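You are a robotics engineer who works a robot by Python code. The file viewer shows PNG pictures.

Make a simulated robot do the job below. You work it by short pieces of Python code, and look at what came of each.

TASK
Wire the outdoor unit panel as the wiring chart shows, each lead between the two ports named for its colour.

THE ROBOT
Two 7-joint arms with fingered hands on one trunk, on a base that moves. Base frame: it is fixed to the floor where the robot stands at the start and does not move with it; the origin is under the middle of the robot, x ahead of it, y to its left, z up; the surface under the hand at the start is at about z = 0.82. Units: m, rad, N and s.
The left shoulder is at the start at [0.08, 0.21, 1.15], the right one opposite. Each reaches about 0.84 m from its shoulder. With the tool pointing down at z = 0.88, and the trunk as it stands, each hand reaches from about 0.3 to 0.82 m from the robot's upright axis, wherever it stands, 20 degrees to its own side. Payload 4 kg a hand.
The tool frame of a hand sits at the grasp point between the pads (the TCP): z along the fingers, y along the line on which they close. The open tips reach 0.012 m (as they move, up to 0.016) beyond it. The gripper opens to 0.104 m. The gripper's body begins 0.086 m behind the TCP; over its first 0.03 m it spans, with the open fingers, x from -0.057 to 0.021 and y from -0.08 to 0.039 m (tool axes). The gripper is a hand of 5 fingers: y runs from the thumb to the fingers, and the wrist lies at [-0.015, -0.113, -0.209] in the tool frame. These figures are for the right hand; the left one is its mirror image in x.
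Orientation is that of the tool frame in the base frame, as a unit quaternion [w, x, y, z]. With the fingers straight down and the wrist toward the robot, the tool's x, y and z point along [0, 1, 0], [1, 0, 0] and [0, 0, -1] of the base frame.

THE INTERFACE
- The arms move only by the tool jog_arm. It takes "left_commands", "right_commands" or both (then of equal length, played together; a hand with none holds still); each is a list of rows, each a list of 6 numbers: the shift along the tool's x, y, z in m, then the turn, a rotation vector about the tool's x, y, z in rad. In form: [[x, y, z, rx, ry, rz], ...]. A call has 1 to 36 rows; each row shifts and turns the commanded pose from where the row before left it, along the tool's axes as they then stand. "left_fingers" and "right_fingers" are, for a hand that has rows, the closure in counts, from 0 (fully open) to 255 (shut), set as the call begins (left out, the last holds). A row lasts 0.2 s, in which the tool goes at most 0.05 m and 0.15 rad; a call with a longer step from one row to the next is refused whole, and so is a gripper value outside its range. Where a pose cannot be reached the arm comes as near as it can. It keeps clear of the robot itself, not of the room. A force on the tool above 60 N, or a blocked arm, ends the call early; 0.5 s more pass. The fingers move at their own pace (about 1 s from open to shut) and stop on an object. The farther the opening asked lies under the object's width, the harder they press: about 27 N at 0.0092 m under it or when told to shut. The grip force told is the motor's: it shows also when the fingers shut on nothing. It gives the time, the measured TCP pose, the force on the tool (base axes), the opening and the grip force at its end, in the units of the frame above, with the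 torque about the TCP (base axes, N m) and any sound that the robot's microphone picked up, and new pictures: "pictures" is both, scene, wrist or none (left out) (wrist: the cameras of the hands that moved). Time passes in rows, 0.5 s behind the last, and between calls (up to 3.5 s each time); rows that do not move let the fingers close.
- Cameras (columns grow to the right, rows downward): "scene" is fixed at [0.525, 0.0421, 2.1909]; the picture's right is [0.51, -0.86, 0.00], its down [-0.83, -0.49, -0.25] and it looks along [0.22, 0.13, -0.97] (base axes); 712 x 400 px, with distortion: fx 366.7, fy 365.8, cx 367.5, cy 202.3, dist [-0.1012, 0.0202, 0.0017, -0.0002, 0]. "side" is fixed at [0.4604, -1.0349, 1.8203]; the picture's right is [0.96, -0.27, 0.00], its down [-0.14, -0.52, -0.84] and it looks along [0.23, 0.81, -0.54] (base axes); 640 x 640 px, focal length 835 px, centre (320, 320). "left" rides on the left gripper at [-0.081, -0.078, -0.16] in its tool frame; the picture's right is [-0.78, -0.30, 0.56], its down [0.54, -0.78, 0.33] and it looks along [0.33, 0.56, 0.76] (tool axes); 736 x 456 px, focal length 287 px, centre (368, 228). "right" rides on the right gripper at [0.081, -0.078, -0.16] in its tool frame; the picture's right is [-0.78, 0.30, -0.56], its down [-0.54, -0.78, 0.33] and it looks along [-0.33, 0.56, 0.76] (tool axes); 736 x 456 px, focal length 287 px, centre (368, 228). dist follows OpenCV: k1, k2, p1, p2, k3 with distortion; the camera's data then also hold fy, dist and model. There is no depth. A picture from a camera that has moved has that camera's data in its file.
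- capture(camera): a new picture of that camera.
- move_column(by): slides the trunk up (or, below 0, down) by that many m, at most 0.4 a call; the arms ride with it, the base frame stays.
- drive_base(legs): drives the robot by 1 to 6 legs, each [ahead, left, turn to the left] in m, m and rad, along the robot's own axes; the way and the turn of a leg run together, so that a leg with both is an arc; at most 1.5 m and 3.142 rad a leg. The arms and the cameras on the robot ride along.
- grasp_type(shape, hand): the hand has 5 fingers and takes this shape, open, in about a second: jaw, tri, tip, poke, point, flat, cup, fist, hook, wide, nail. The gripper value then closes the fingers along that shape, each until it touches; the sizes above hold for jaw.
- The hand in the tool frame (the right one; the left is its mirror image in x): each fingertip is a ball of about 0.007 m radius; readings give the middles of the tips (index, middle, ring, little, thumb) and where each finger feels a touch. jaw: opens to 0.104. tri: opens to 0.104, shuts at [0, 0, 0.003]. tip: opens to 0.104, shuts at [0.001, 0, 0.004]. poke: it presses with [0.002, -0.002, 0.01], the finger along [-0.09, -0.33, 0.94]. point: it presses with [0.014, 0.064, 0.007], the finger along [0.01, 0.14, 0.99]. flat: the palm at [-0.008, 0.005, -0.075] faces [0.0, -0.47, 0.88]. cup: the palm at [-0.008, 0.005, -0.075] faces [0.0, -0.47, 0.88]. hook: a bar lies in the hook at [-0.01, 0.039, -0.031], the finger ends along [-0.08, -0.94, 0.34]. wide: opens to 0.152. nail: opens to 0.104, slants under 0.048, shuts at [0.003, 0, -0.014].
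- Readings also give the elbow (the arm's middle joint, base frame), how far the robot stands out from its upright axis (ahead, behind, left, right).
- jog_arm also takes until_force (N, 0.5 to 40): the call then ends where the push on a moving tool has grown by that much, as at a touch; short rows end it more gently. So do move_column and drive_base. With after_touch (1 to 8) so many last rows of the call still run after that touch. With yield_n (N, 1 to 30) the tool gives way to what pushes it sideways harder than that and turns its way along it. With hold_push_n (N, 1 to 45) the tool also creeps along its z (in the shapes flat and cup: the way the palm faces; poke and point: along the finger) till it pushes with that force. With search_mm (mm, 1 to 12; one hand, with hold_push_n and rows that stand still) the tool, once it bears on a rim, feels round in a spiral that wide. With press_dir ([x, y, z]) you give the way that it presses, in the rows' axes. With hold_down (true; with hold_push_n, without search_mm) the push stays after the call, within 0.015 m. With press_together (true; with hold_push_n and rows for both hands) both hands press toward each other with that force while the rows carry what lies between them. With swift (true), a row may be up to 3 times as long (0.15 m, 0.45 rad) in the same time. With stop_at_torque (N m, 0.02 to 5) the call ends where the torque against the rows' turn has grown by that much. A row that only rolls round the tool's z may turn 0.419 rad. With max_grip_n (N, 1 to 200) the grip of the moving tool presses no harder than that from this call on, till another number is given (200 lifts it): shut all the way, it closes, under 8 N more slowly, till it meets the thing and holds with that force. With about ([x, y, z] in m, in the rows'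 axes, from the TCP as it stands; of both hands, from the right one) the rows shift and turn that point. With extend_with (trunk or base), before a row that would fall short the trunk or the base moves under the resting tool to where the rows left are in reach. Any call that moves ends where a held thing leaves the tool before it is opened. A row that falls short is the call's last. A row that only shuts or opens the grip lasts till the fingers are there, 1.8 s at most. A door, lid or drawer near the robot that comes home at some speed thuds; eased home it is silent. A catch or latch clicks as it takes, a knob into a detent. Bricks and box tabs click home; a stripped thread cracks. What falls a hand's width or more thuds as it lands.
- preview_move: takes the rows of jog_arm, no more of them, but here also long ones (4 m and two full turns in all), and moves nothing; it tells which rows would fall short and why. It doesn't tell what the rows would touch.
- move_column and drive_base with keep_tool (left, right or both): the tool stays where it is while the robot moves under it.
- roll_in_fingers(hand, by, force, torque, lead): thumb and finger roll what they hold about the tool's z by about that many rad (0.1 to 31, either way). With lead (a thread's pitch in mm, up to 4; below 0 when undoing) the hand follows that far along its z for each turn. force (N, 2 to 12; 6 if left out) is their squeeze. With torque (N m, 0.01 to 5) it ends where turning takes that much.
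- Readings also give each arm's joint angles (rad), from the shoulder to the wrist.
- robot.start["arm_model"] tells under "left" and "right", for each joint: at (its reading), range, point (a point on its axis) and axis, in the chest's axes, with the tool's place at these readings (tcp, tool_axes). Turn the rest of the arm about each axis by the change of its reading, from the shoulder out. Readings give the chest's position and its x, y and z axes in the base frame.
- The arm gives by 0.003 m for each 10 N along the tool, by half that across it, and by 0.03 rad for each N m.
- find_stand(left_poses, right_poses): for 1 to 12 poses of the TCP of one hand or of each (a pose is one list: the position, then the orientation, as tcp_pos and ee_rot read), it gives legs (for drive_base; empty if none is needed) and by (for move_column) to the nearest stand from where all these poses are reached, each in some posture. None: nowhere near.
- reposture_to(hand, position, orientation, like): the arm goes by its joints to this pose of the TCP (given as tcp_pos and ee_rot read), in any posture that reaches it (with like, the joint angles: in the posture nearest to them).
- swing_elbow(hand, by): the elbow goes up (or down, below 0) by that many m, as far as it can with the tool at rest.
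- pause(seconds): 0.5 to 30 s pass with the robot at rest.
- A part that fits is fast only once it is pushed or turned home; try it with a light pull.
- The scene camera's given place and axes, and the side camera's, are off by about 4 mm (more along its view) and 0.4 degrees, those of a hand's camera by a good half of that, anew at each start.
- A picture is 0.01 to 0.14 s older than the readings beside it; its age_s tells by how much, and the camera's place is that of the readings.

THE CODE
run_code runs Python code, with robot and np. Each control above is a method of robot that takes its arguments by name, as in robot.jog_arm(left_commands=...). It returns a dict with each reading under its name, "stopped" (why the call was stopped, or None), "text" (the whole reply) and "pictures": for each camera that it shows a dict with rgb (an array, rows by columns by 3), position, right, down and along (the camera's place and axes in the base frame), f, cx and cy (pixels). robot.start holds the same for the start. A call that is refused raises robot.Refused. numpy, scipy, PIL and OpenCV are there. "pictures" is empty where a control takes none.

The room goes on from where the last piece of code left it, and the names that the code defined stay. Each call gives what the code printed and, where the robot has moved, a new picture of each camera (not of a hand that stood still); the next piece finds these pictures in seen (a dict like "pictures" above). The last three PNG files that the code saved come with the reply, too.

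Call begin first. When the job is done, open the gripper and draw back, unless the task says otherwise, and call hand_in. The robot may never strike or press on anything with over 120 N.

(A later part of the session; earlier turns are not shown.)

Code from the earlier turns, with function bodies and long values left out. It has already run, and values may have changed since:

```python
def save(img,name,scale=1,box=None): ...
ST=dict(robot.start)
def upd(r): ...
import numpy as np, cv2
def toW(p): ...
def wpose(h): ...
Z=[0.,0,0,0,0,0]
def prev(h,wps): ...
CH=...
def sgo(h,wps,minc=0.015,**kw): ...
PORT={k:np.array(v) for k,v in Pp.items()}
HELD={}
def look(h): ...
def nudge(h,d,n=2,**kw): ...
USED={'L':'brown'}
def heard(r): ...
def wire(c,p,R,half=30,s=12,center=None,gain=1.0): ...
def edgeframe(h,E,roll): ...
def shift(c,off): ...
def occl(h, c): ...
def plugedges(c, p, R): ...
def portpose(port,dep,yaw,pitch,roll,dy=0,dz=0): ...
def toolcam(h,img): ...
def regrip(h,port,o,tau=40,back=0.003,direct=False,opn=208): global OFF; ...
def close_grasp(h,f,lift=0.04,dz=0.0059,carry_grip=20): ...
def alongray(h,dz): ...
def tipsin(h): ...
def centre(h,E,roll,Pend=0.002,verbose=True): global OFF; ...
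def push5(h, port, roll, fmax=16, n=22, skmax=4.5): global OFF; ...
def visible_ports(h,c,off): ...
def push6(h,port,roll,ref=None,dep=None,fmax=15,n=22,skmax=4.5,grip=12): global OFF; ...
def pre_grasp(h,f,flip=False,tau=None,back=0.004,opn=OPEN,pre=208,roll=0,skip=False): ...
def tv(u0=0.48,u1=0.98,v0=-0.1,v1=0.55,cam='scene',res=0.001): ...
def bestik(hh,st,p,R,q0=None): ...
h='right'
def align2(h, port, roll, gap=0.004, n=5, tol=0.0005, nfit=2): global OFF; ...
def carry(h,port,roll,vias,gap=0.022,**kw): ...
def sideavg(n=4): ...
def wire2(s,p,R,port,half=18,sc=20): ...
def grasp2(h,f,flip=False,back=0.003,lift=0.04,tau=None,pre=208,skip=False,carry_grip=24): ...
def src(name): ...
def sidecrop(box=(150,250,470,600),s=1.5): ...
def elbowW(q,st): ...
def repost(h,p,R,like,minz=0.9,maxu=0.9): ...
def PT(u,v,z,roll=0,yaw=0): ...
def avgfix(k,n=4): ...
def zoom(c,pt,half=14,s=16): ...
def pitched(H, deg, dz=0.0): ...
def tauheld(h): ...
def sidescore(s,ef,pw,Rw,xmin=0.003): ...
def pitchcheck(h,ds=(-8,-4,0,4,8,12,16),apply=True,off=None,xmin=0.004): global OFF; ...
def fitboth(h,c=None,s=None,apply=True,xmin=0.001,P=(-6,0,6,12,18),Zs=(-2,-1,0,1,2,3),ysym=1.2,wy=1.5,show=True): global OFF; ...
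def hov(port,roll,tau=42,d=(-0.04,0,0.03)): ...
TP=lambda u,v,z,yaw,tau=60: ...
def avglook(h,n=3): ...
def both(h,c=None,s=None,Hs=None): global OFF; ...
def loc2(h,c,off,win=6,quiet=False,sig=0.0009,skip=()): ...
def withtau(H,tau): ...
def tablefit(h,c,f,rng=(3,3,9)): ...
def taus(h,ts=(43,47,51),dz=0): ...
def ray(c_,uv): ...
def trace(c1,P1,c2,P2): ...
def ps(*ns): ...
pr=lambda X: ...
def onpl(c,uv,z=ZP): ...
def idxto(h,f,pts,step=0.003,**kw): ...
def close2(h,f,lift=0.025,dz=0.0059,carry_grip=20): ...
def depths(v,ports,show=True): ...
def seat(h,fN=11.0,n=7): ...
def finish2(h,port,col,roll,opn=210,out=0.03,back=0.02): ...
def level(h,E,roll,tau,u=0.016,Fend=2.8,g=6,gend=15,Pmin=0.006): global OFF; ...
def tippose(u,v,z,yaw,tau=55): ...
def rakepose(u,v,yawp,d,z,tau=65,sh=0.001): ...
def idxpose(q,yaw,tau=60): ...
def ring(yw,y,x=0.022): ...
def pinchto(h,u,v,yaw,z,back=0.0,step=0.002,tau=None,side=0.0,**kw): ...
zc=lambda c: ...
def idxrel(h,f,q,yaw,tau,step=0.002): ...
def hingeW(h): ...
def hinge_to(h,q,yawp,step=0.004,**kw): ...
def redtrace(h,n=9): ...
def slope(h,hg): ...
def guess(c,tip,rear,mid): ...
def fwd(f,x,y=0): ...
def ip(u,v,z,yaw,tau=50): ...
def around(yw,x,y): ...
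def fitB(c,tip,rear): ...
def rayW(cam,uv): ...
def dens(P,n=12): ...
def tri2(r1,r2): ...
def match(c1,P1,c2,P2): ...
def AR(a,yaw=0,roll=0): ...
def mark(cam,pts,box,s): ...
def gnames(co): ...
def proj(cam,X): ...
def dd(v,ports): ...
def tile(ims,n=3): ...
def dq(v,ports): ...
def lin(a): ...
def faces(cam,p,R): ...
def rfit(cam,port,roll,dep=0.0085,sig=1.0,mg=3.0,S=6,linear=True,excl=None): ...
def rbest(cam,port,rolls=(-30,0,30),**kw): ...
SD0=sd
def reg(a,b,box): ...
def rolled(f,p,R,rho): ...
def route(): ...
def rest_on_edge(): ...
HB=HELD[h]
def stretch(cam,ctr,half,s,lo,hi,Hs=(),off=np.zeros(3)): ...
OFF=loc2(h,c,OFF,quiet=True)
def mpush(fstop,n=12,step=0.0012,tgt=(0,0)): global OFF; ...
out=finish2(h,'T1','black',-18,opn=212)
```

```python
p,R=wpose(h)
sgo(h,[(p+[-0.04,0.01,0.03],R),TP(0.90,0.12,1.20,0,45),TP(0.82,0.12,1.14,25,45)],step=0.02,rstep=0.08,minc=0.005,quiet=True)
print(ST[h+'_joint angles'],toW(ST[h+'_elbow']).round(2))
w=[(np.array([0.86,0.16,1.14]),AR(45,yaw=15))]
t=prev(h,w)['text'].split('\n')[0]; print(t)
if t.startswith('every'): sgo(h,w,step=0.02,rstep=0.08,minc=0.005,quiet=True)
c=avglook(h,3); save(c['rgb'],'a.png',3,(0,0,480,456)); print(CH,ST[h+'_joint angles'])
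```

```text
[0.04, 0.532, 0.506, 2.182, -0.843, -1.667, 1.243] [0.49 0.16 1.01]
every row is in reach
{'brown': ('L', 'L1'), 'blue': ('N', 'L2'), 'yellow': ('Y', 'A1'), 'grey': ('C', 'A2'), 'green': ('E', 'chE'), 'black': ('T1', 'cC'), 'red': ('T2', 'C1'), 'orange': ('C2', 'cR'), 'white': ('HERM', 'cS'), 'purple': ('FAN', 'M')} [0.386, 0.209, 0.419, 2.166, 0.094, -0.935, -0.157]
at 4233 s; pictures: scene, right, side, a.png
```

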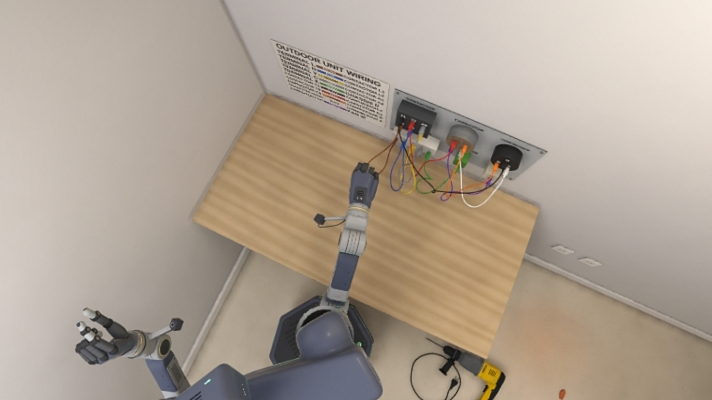

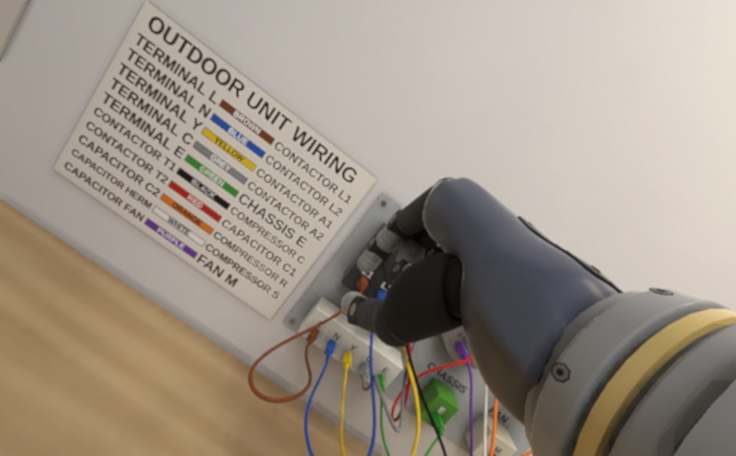

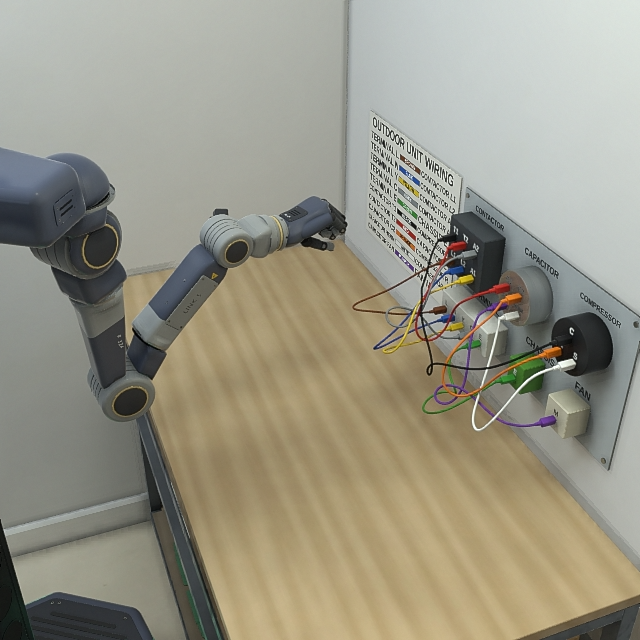

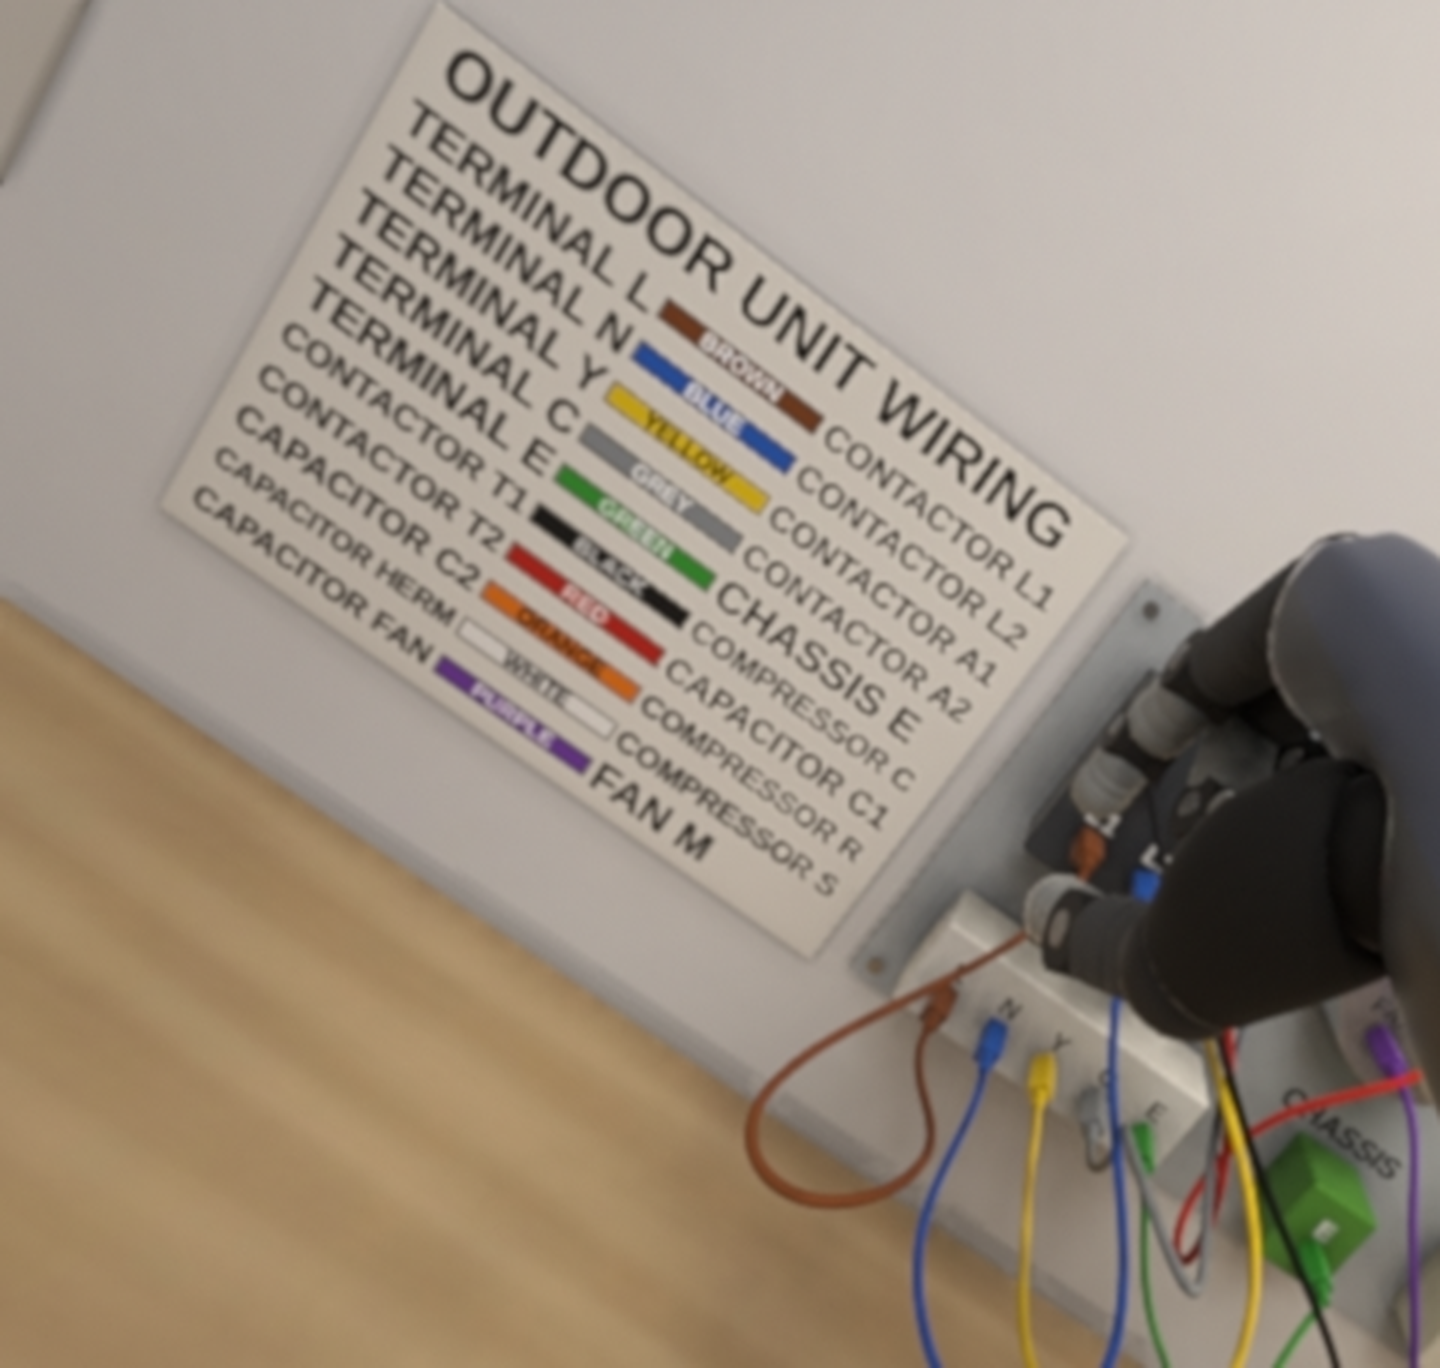

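```python
HELD[h]=HB
w=[TP(0.83,0.08,1.16,20,45),TP(0.88,-0.02,1.20,0,45),hov('C2',20,tau=45,d=(-0.10,-0.06,0.09))]
t=prev(h,w)['text'].split('\n')[0]; print(t)
sgo(h,w,step=0.02,rstep=0.08,minc=0.005,quiet=True); print(wpose(h)[0],ST[h+'_joint angles'])
c=avglook(h,4); OFF=loc2(h,c,OFF); vv=shift(c,OFF); vv['occ']=[(a-OFF,r) for a,r in occl(h,c)]
dq(vv,['cC','cR','cS','M','chE','C1','C2','FAN','HERM','E','C'])
sd=avgfix('side',8)
ims=[]
for k,r in [('chE',-36),('C',36),('E',-30),('M',16),('cC',0),('T1',-16)]:
    ims.append(wire(sd,*portpose(k,0.009,0,0,r),half=14,s=9,gain=1.0))
save(tile(ims,2),'b.png'); save(c['rgb'],'a.png',3,(180,60,560,456))
```

```text
every row is in reach
[ 0.9826 -0.1913  1.176 ] [0.902, 1.251, 0.817, 1.311, -0.735, -1.447, 1.08]
off [-3.3 -1.6  1.2] sd [0.8 0.5 0.9] rot [ 0.03 -0.04  0.01] cC:0.97/0.1 cR:0.98/0.1 cS:0.98/0.2
{'cC': '9.4 (r10 s73)', 'cR': '8.5 (r-15 s142)', 'cS': '8.5 (r10 s108)', 'M': '8.9 (r7 s100)', 'chE': '8.9 (r1 s106)', 'C1': '8.6 (r-7 s130)', 'C2': '8.8 (r10 s146)', 'FAN': '8.4 (r25 s123)', 'HERM': '8.7 (r31 s118)', 'E': '8.6 (r29 s134)', 'C': '11.0 (r-27 s20)'}
at 4243 s; pictures: scene, right, side, b.png, a.png
```

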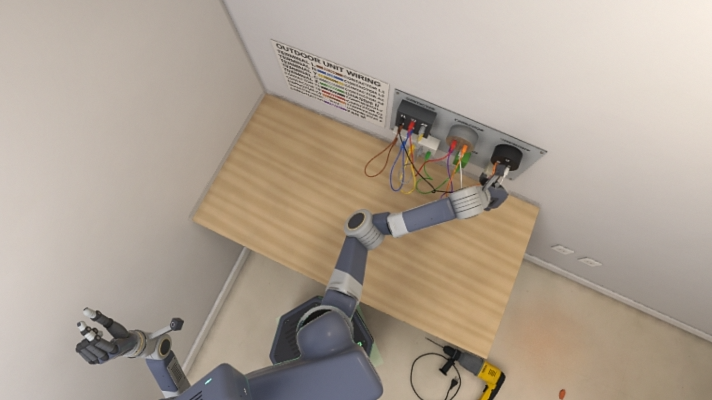

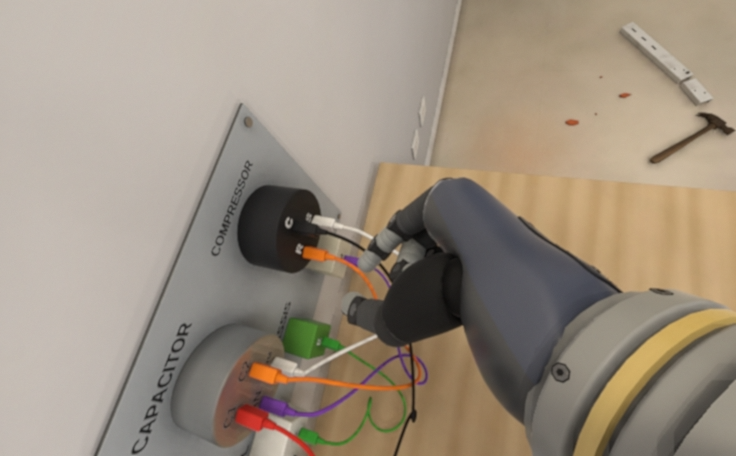

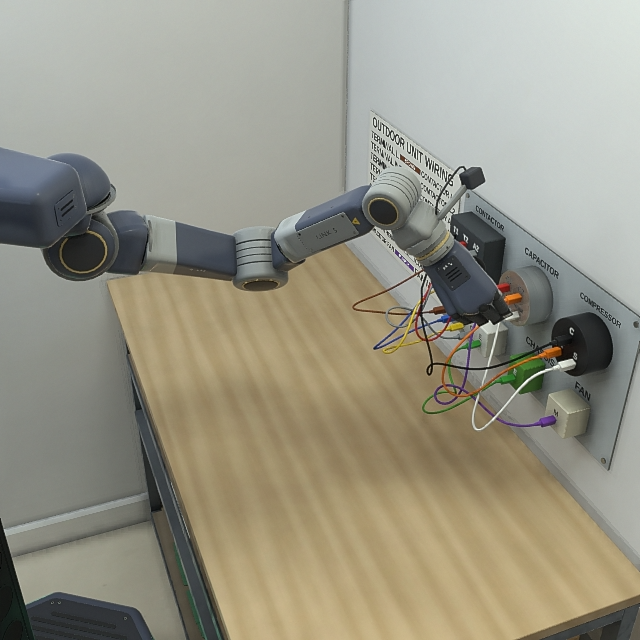

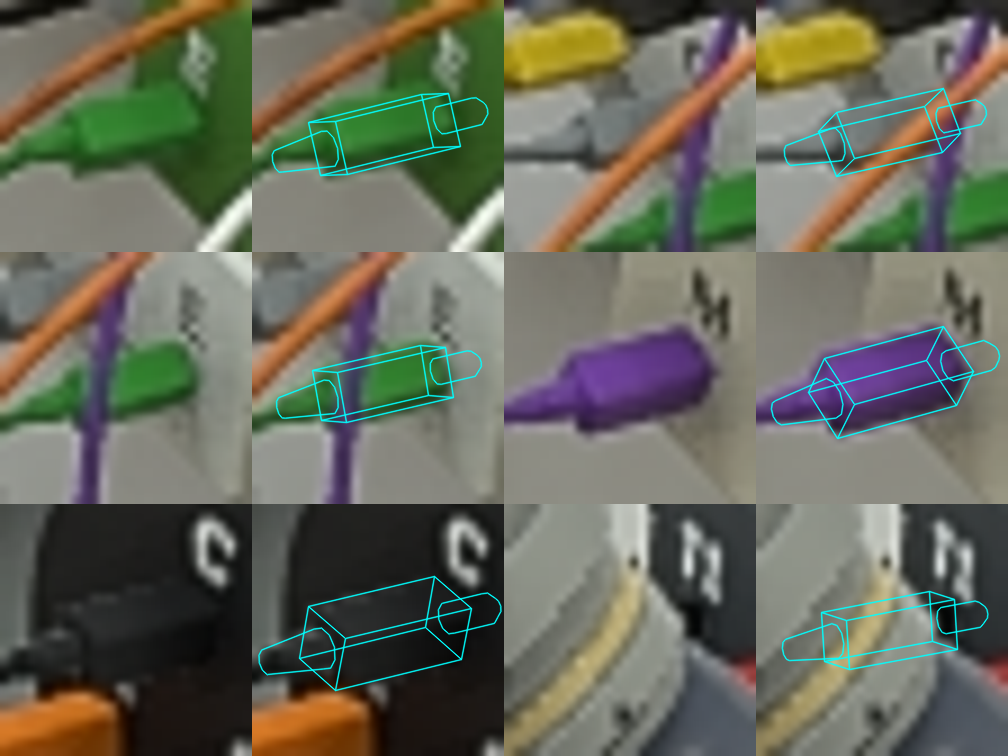

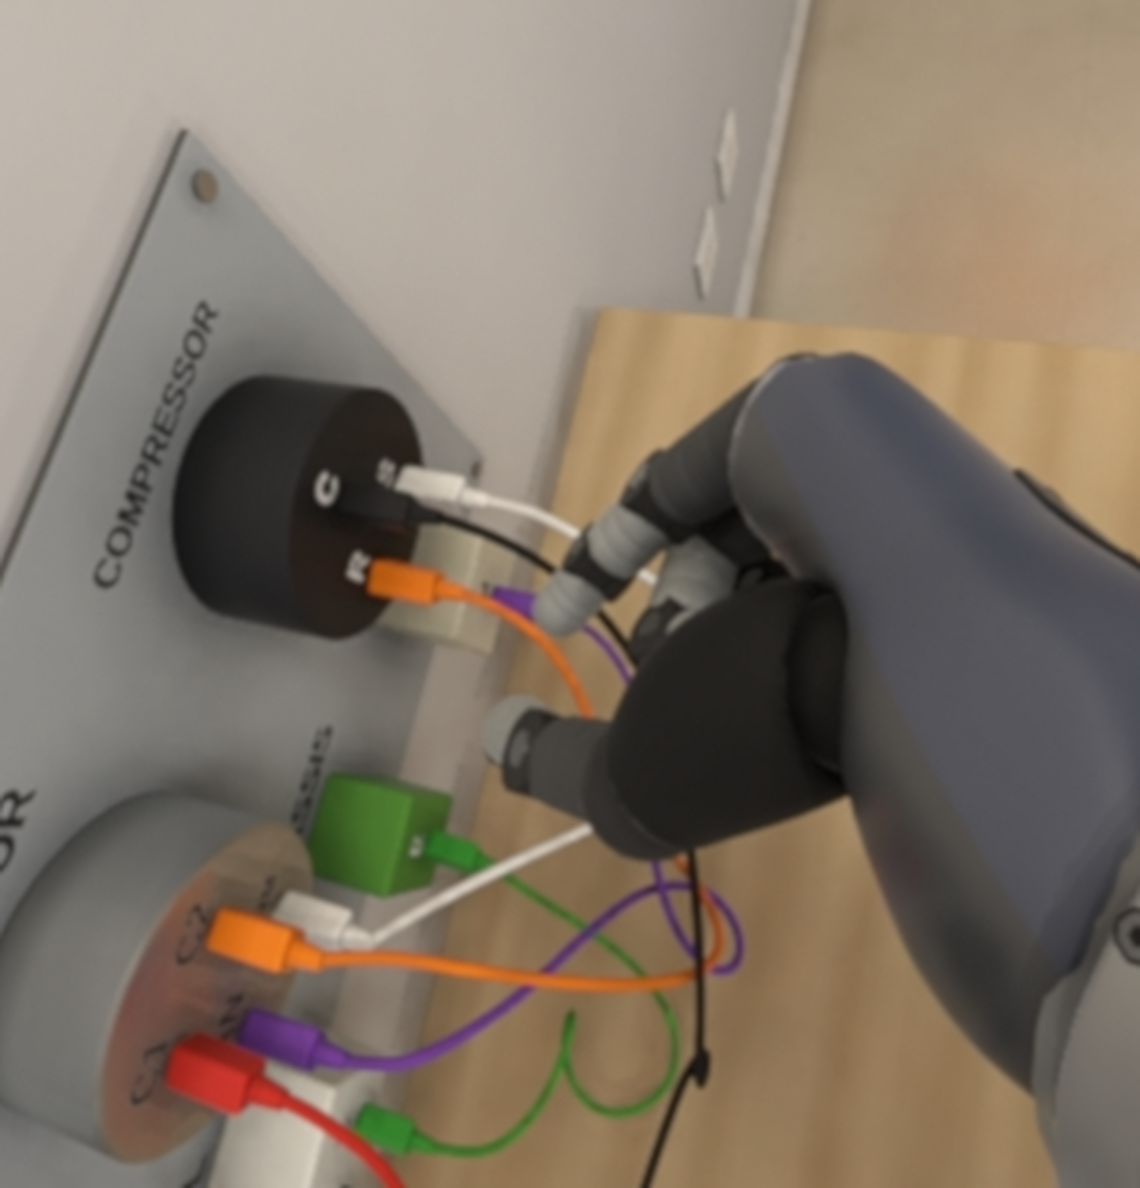

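```python
p,R=wpose(h)
w=[(p+[-0.06,0.02,0.03],R),TP(0.82,-0.06,1.18,10,45),TP(0.75,0.0,1.10,30,45)]
t=prev(h,w)['text'].split('\n')[0]; print(t)
sgo(h,w,step=0.02,rstep=0.08,minc=0.005,quiet=True)
r=upd(robot.jog_arm(left_commands=[Z]*6,right_commands=[Z]*6,left_fingers=0,right_fingers=0,max_grip_n=200))
s1=avgfix('side',6); r=upd(robot.pause(seconds=10)); print(heard(r),r['stopped']); s2=avgfix('side',6)
for k in PORT:
    q=proj(s2,PORT[k]-[0.013,0,0]).round().astype(int); box=(q[0]-8,q[1]-4,q[0]+9,q[1]+5)
    print(k,USED[k],'10 s:',reg(s1['rgb'],s2['rgb'],box)[0],'since before black:',reg(SD0['rgb'],s2['rgb'],box))
save(s2['rgb'],'a.png',4,(340,200,630,460)); c=look(h); save(c['rgb'],'b.png',3,(0,0,400,400))
print(ST['left_gripper_width'],ST['right_gripper_width'],wpose(h)[0])
```

```text
every row is in reach
[] None
A1 yellow 10 s: [-0.01  0.02] since before black: (array([ 0.01, -0.  ], dtype=float32), 0.981)
A2 grey 10 s: [-0.03  0.05] since before black: (array([-0.14, -0.32], dtype=float32), 0.947)
C grey 10 s: [-0.04 -0.02] since before black: (array([-2.28, -0.31], dtype=float32), 0.58)
C1 red 10 s: [-0.   -0.01] since before black: (array([ 0.01, -0.01], dtype=float32), 0.994)
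C2 orange 10 s: [0.02 0.04] since before black: (array([0.01, 0.04], dtype=float32), 0.995)
E green 10 s: [-0.01 -0.  ] since before black: (array([ 0.08, -0.04], dtype=float32), 0.911)
FAN purple 10 s: [-0.01 -0.02] since before black: (array([-0.12, -0.12], dtype=float32), 0.986)
HERM white 10 s: [-0.01  0.03] since before black: (array([-0.01,  0.03], dtype=float32), 0.993)
L brown 10 s: [-0.    0.01] since before black: (array([-0.05,  0.01], dtype=float32), 0.924)
L1 brown 10 s: [0.05 0.02] since before black: (array([-0.61, -0.32], dtype=float32), 0.787)
L2 blue 10 s: [ 0.06 -0.03] since before black: (array([ 0.11, -0.11], dtype=float32), 0.95)
M purple 10 s: [-0.06 -0.05] since before black: (array([-0.04, -0.05], dtype=float32), 0.979)
N blue 10 s: [-0.  0.] since before black: (array([0.17, 0.05], dtype=float32), 0.895)
T1 black 10 s: [0.04 0.  ] since before black: (array([-2.12, -3.47], dtype=float32), 0.486)
T2 red 10 s: [-0.02  0.  ] since before black: (array([0.  , 0.04], dtype=float32), 0.975)
Y yellow 10 s: [0.03 0.01] since before black: (array([ 0.15, -0.1 ], dtype=float32), 0.836)
cC black 10 s: [0.03 0.01] since before black: (array([ 0.01, -0.03], dtype=float32), 0.987)
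cR orange 10 s: [-0.04  0.07] since before black: (array([-0.07,  0.07], dtype=float32), 0.982)
cS white 10 s: [0.03 0.04] since before black: (array([0.02, 0.04], dtype=float32), 0.992)
chE green 10 s: [-0.01 -0.02] since before black: (array([ 0.47, -0.08], dtype=float32), 0.757)
0.0925 0.099 [0.7515 0.0014 1.1   ]
at 4271 s; pictures: scene, right, left, side, a.png, b.png
```

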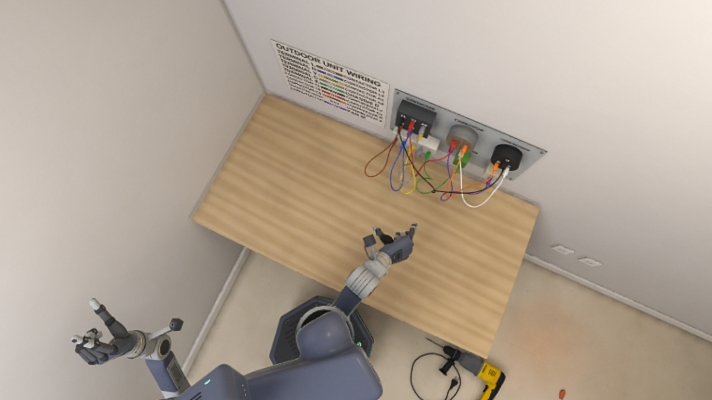

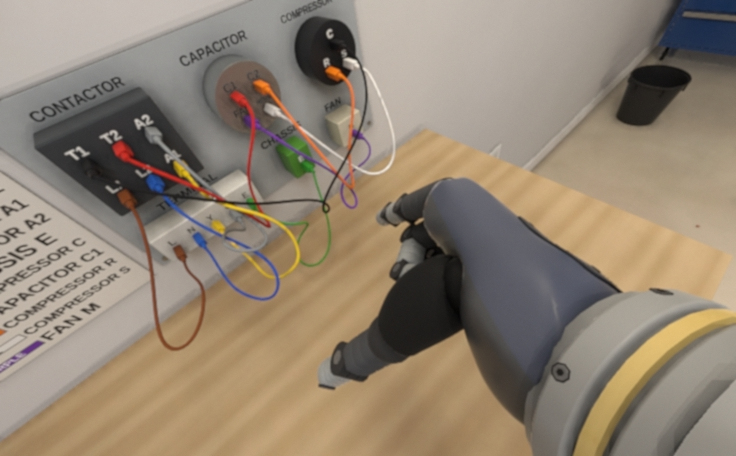

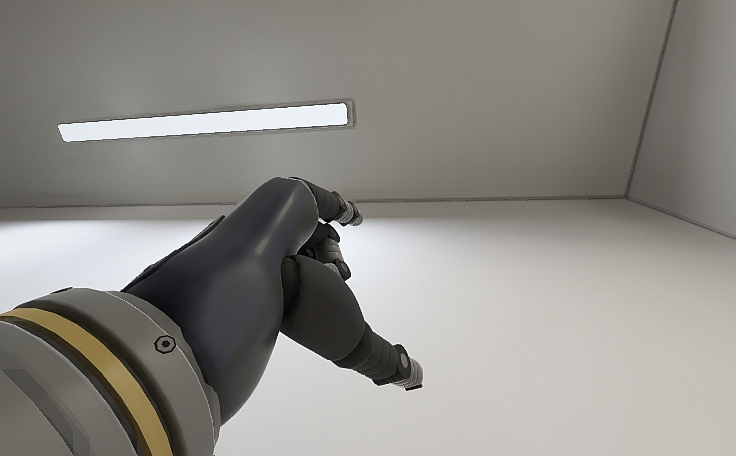

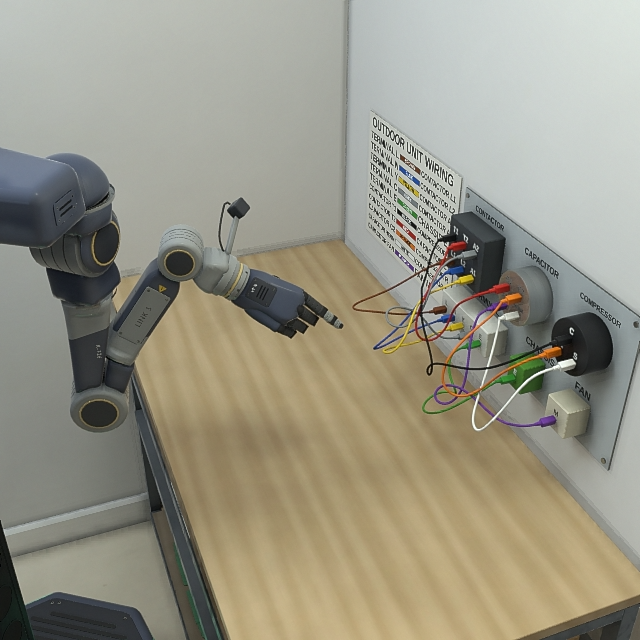

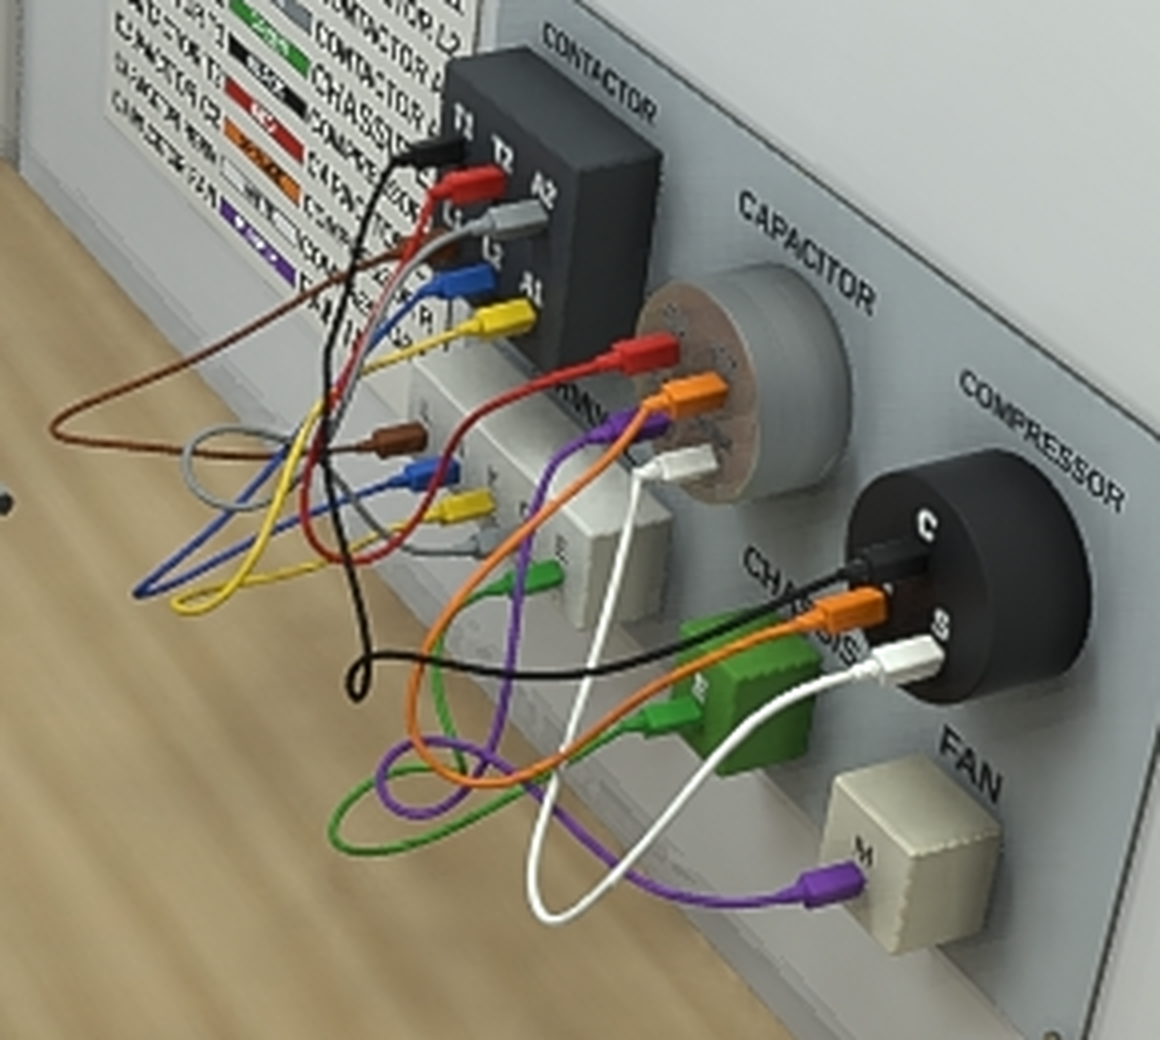

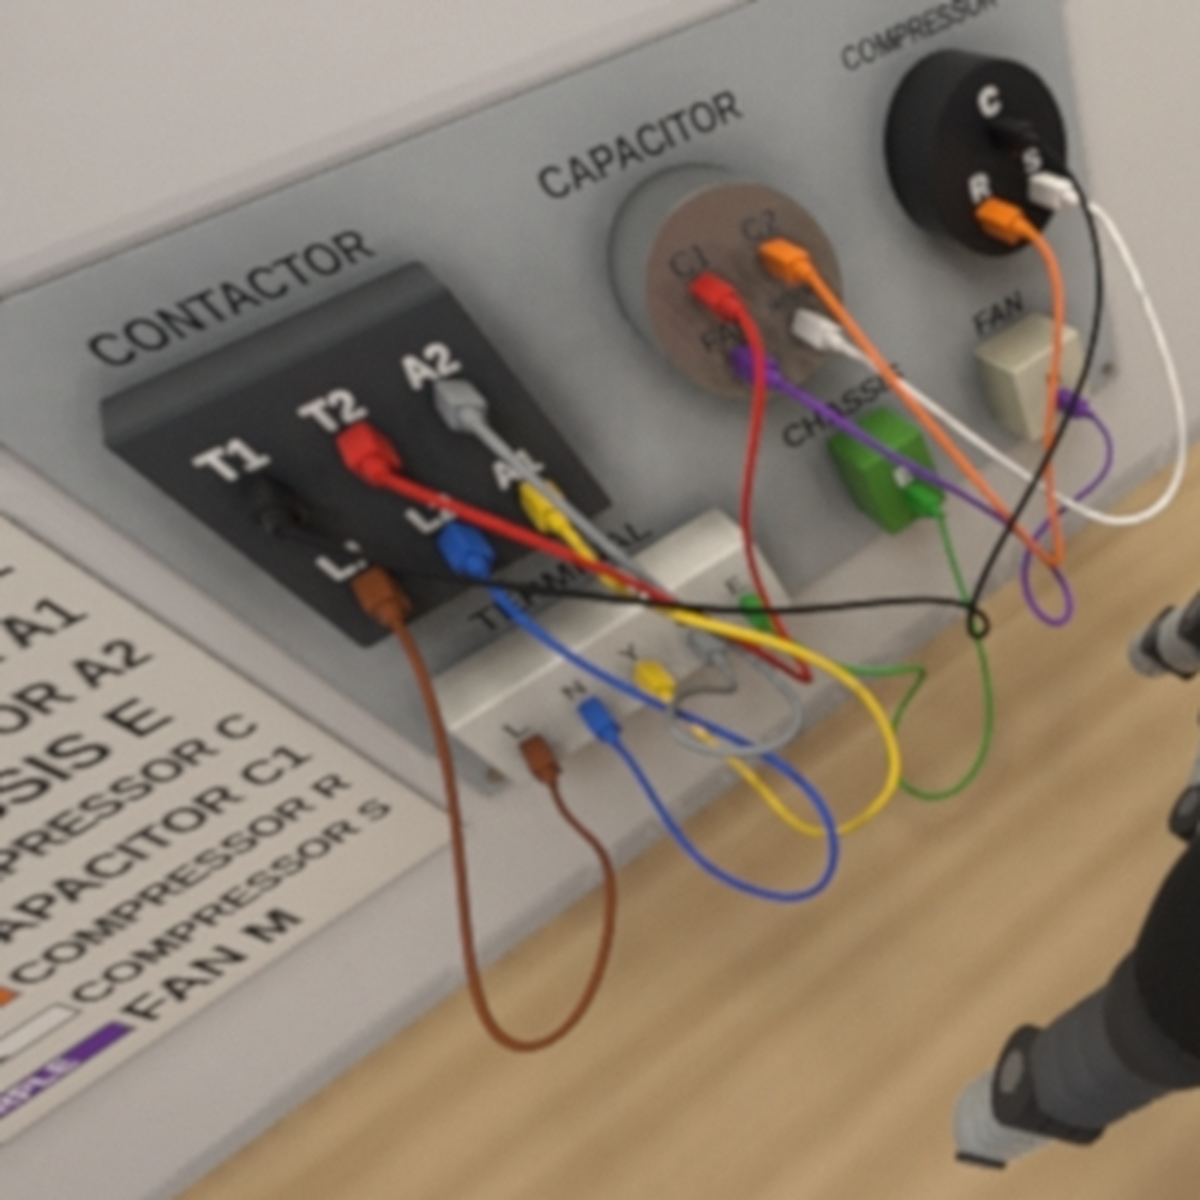

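```python
w=[TP(0.70,0.03,1.13,40,45)]
t=prev(h,w)['text'].split('\n')[0]; print(t)
if t.startswith('every'): sgo(h,w,step=0.015,rstep=0.08,minc=0.005,quiet=True)
s2=avgfix('side',8); ims=[]
for k in ['C','L1','chE']:
    q=proj(s2,PORT[k]-[0.015,0,0]).round().astype(int); box=(q[0]-16,q[1]-10,q[0]+14,q[1]+10)
    ims.append(np.hstack([cv2.resize(s['rgb'][box[1]:box[3],box[0]:box[2]].astype(np.uint8),None,fx=16,fy=16,interpolation=cv2.INTER_CUBIC) for s in (SD0,s2)]))
q=proj(s2,PORT['C']-[0.029,0,0]).round().astype(int); print('C rear',reg(SD0['rgb'],s2['rgb'],(q[0]-5,q[1]-4,q[0]+3,q[1]+3)))
save(np.vstack(ims),'a.png')
```

```text
right hand would fall short: row 1 (row 1: the arm would meet the robot's body; short by 0.059 m and 0.157 rad; the last pose is in reach with the trunk moved by 0.1 m; with extend_with the robot looks for a place from which the rows are in reach)
C rear (array([-0.01, -0.15], dtype=float32), 0.893)
at 4275 s; pictures: scene, side, a.png
```

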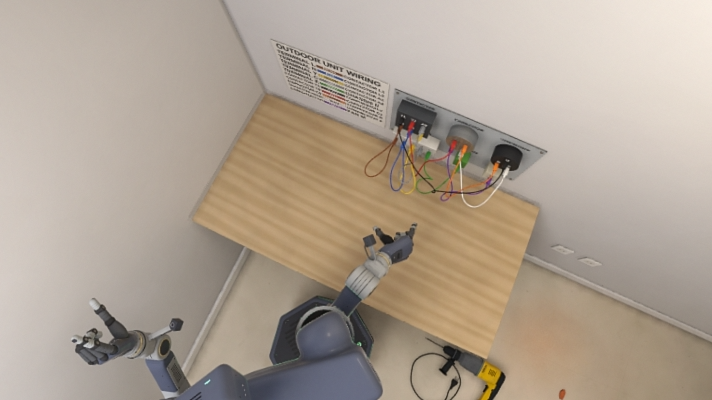

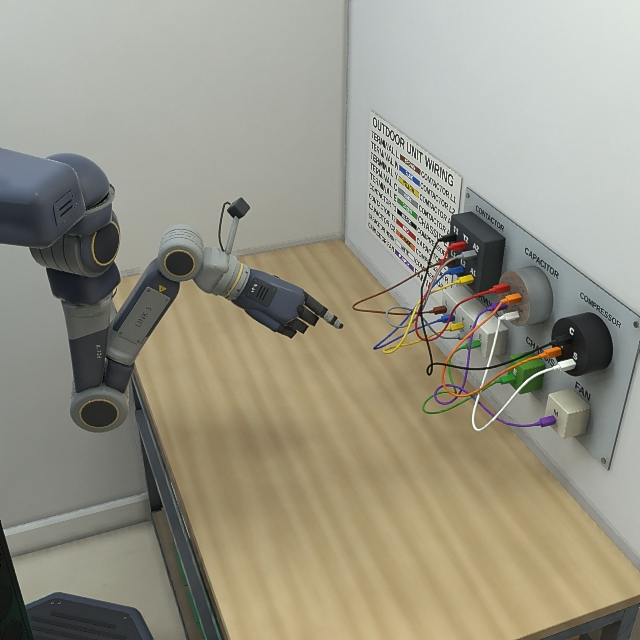

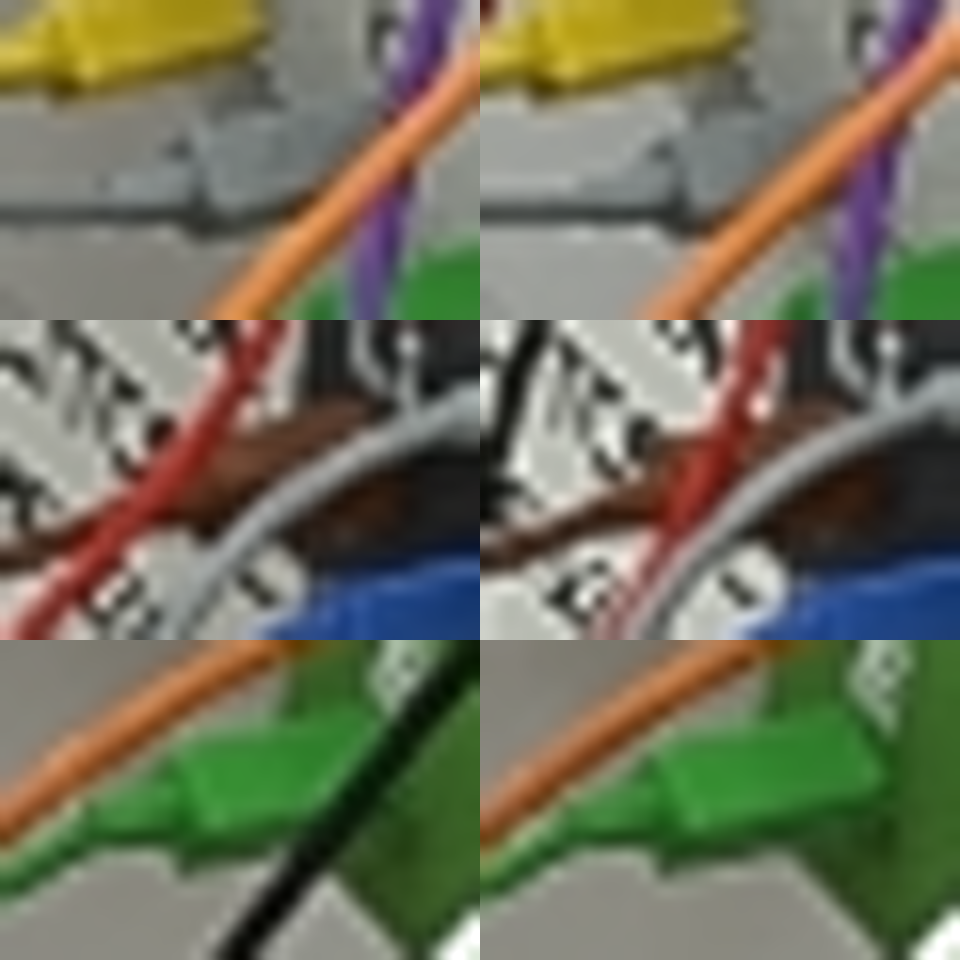

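```python
r=upd(robot.move_column(by=0.10)); print(r['stopped'],wpose(h)[0],toW(ST[h+'_wrist_force']).round(1),ST['left_gripper_width'],ST['right_gripper_width'])
```

```text
None [ 0.7514 -0.0002  1.2006] [0.  0.1 0.1] 0.0925 0.099
at 4279 s; pictures: scene, right, left, side
```

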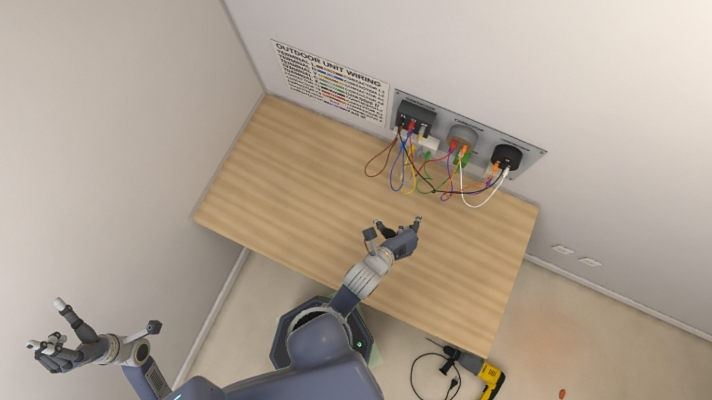

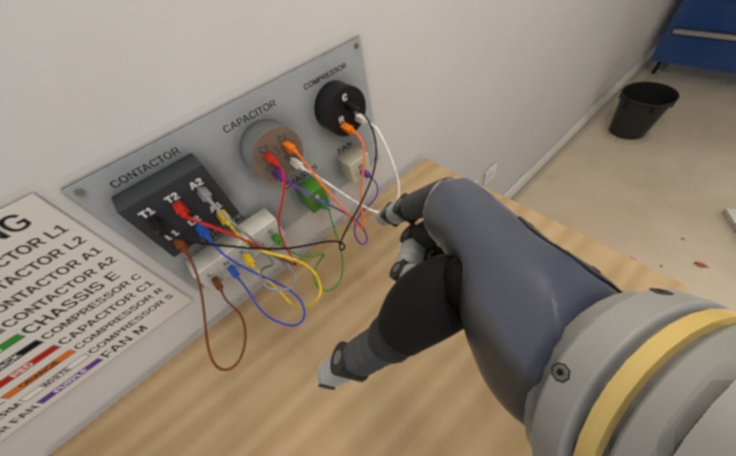

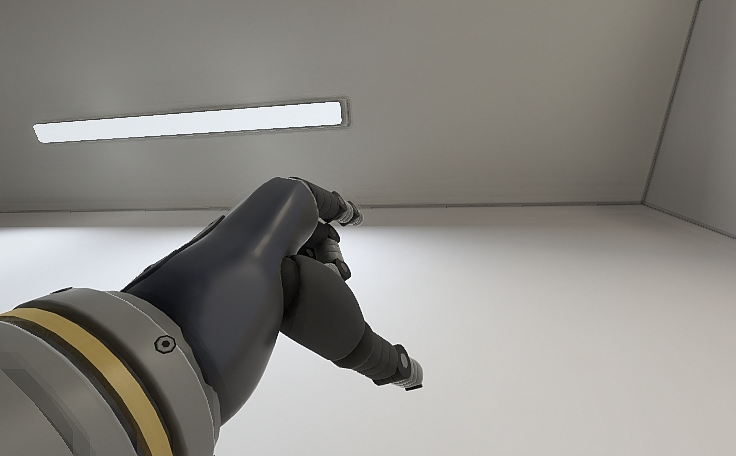

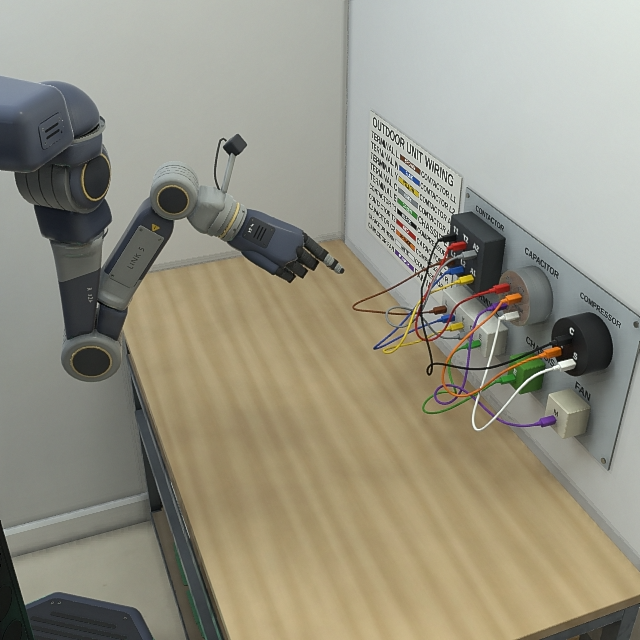

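Request:
hand_in()

```text
Handed in.
```

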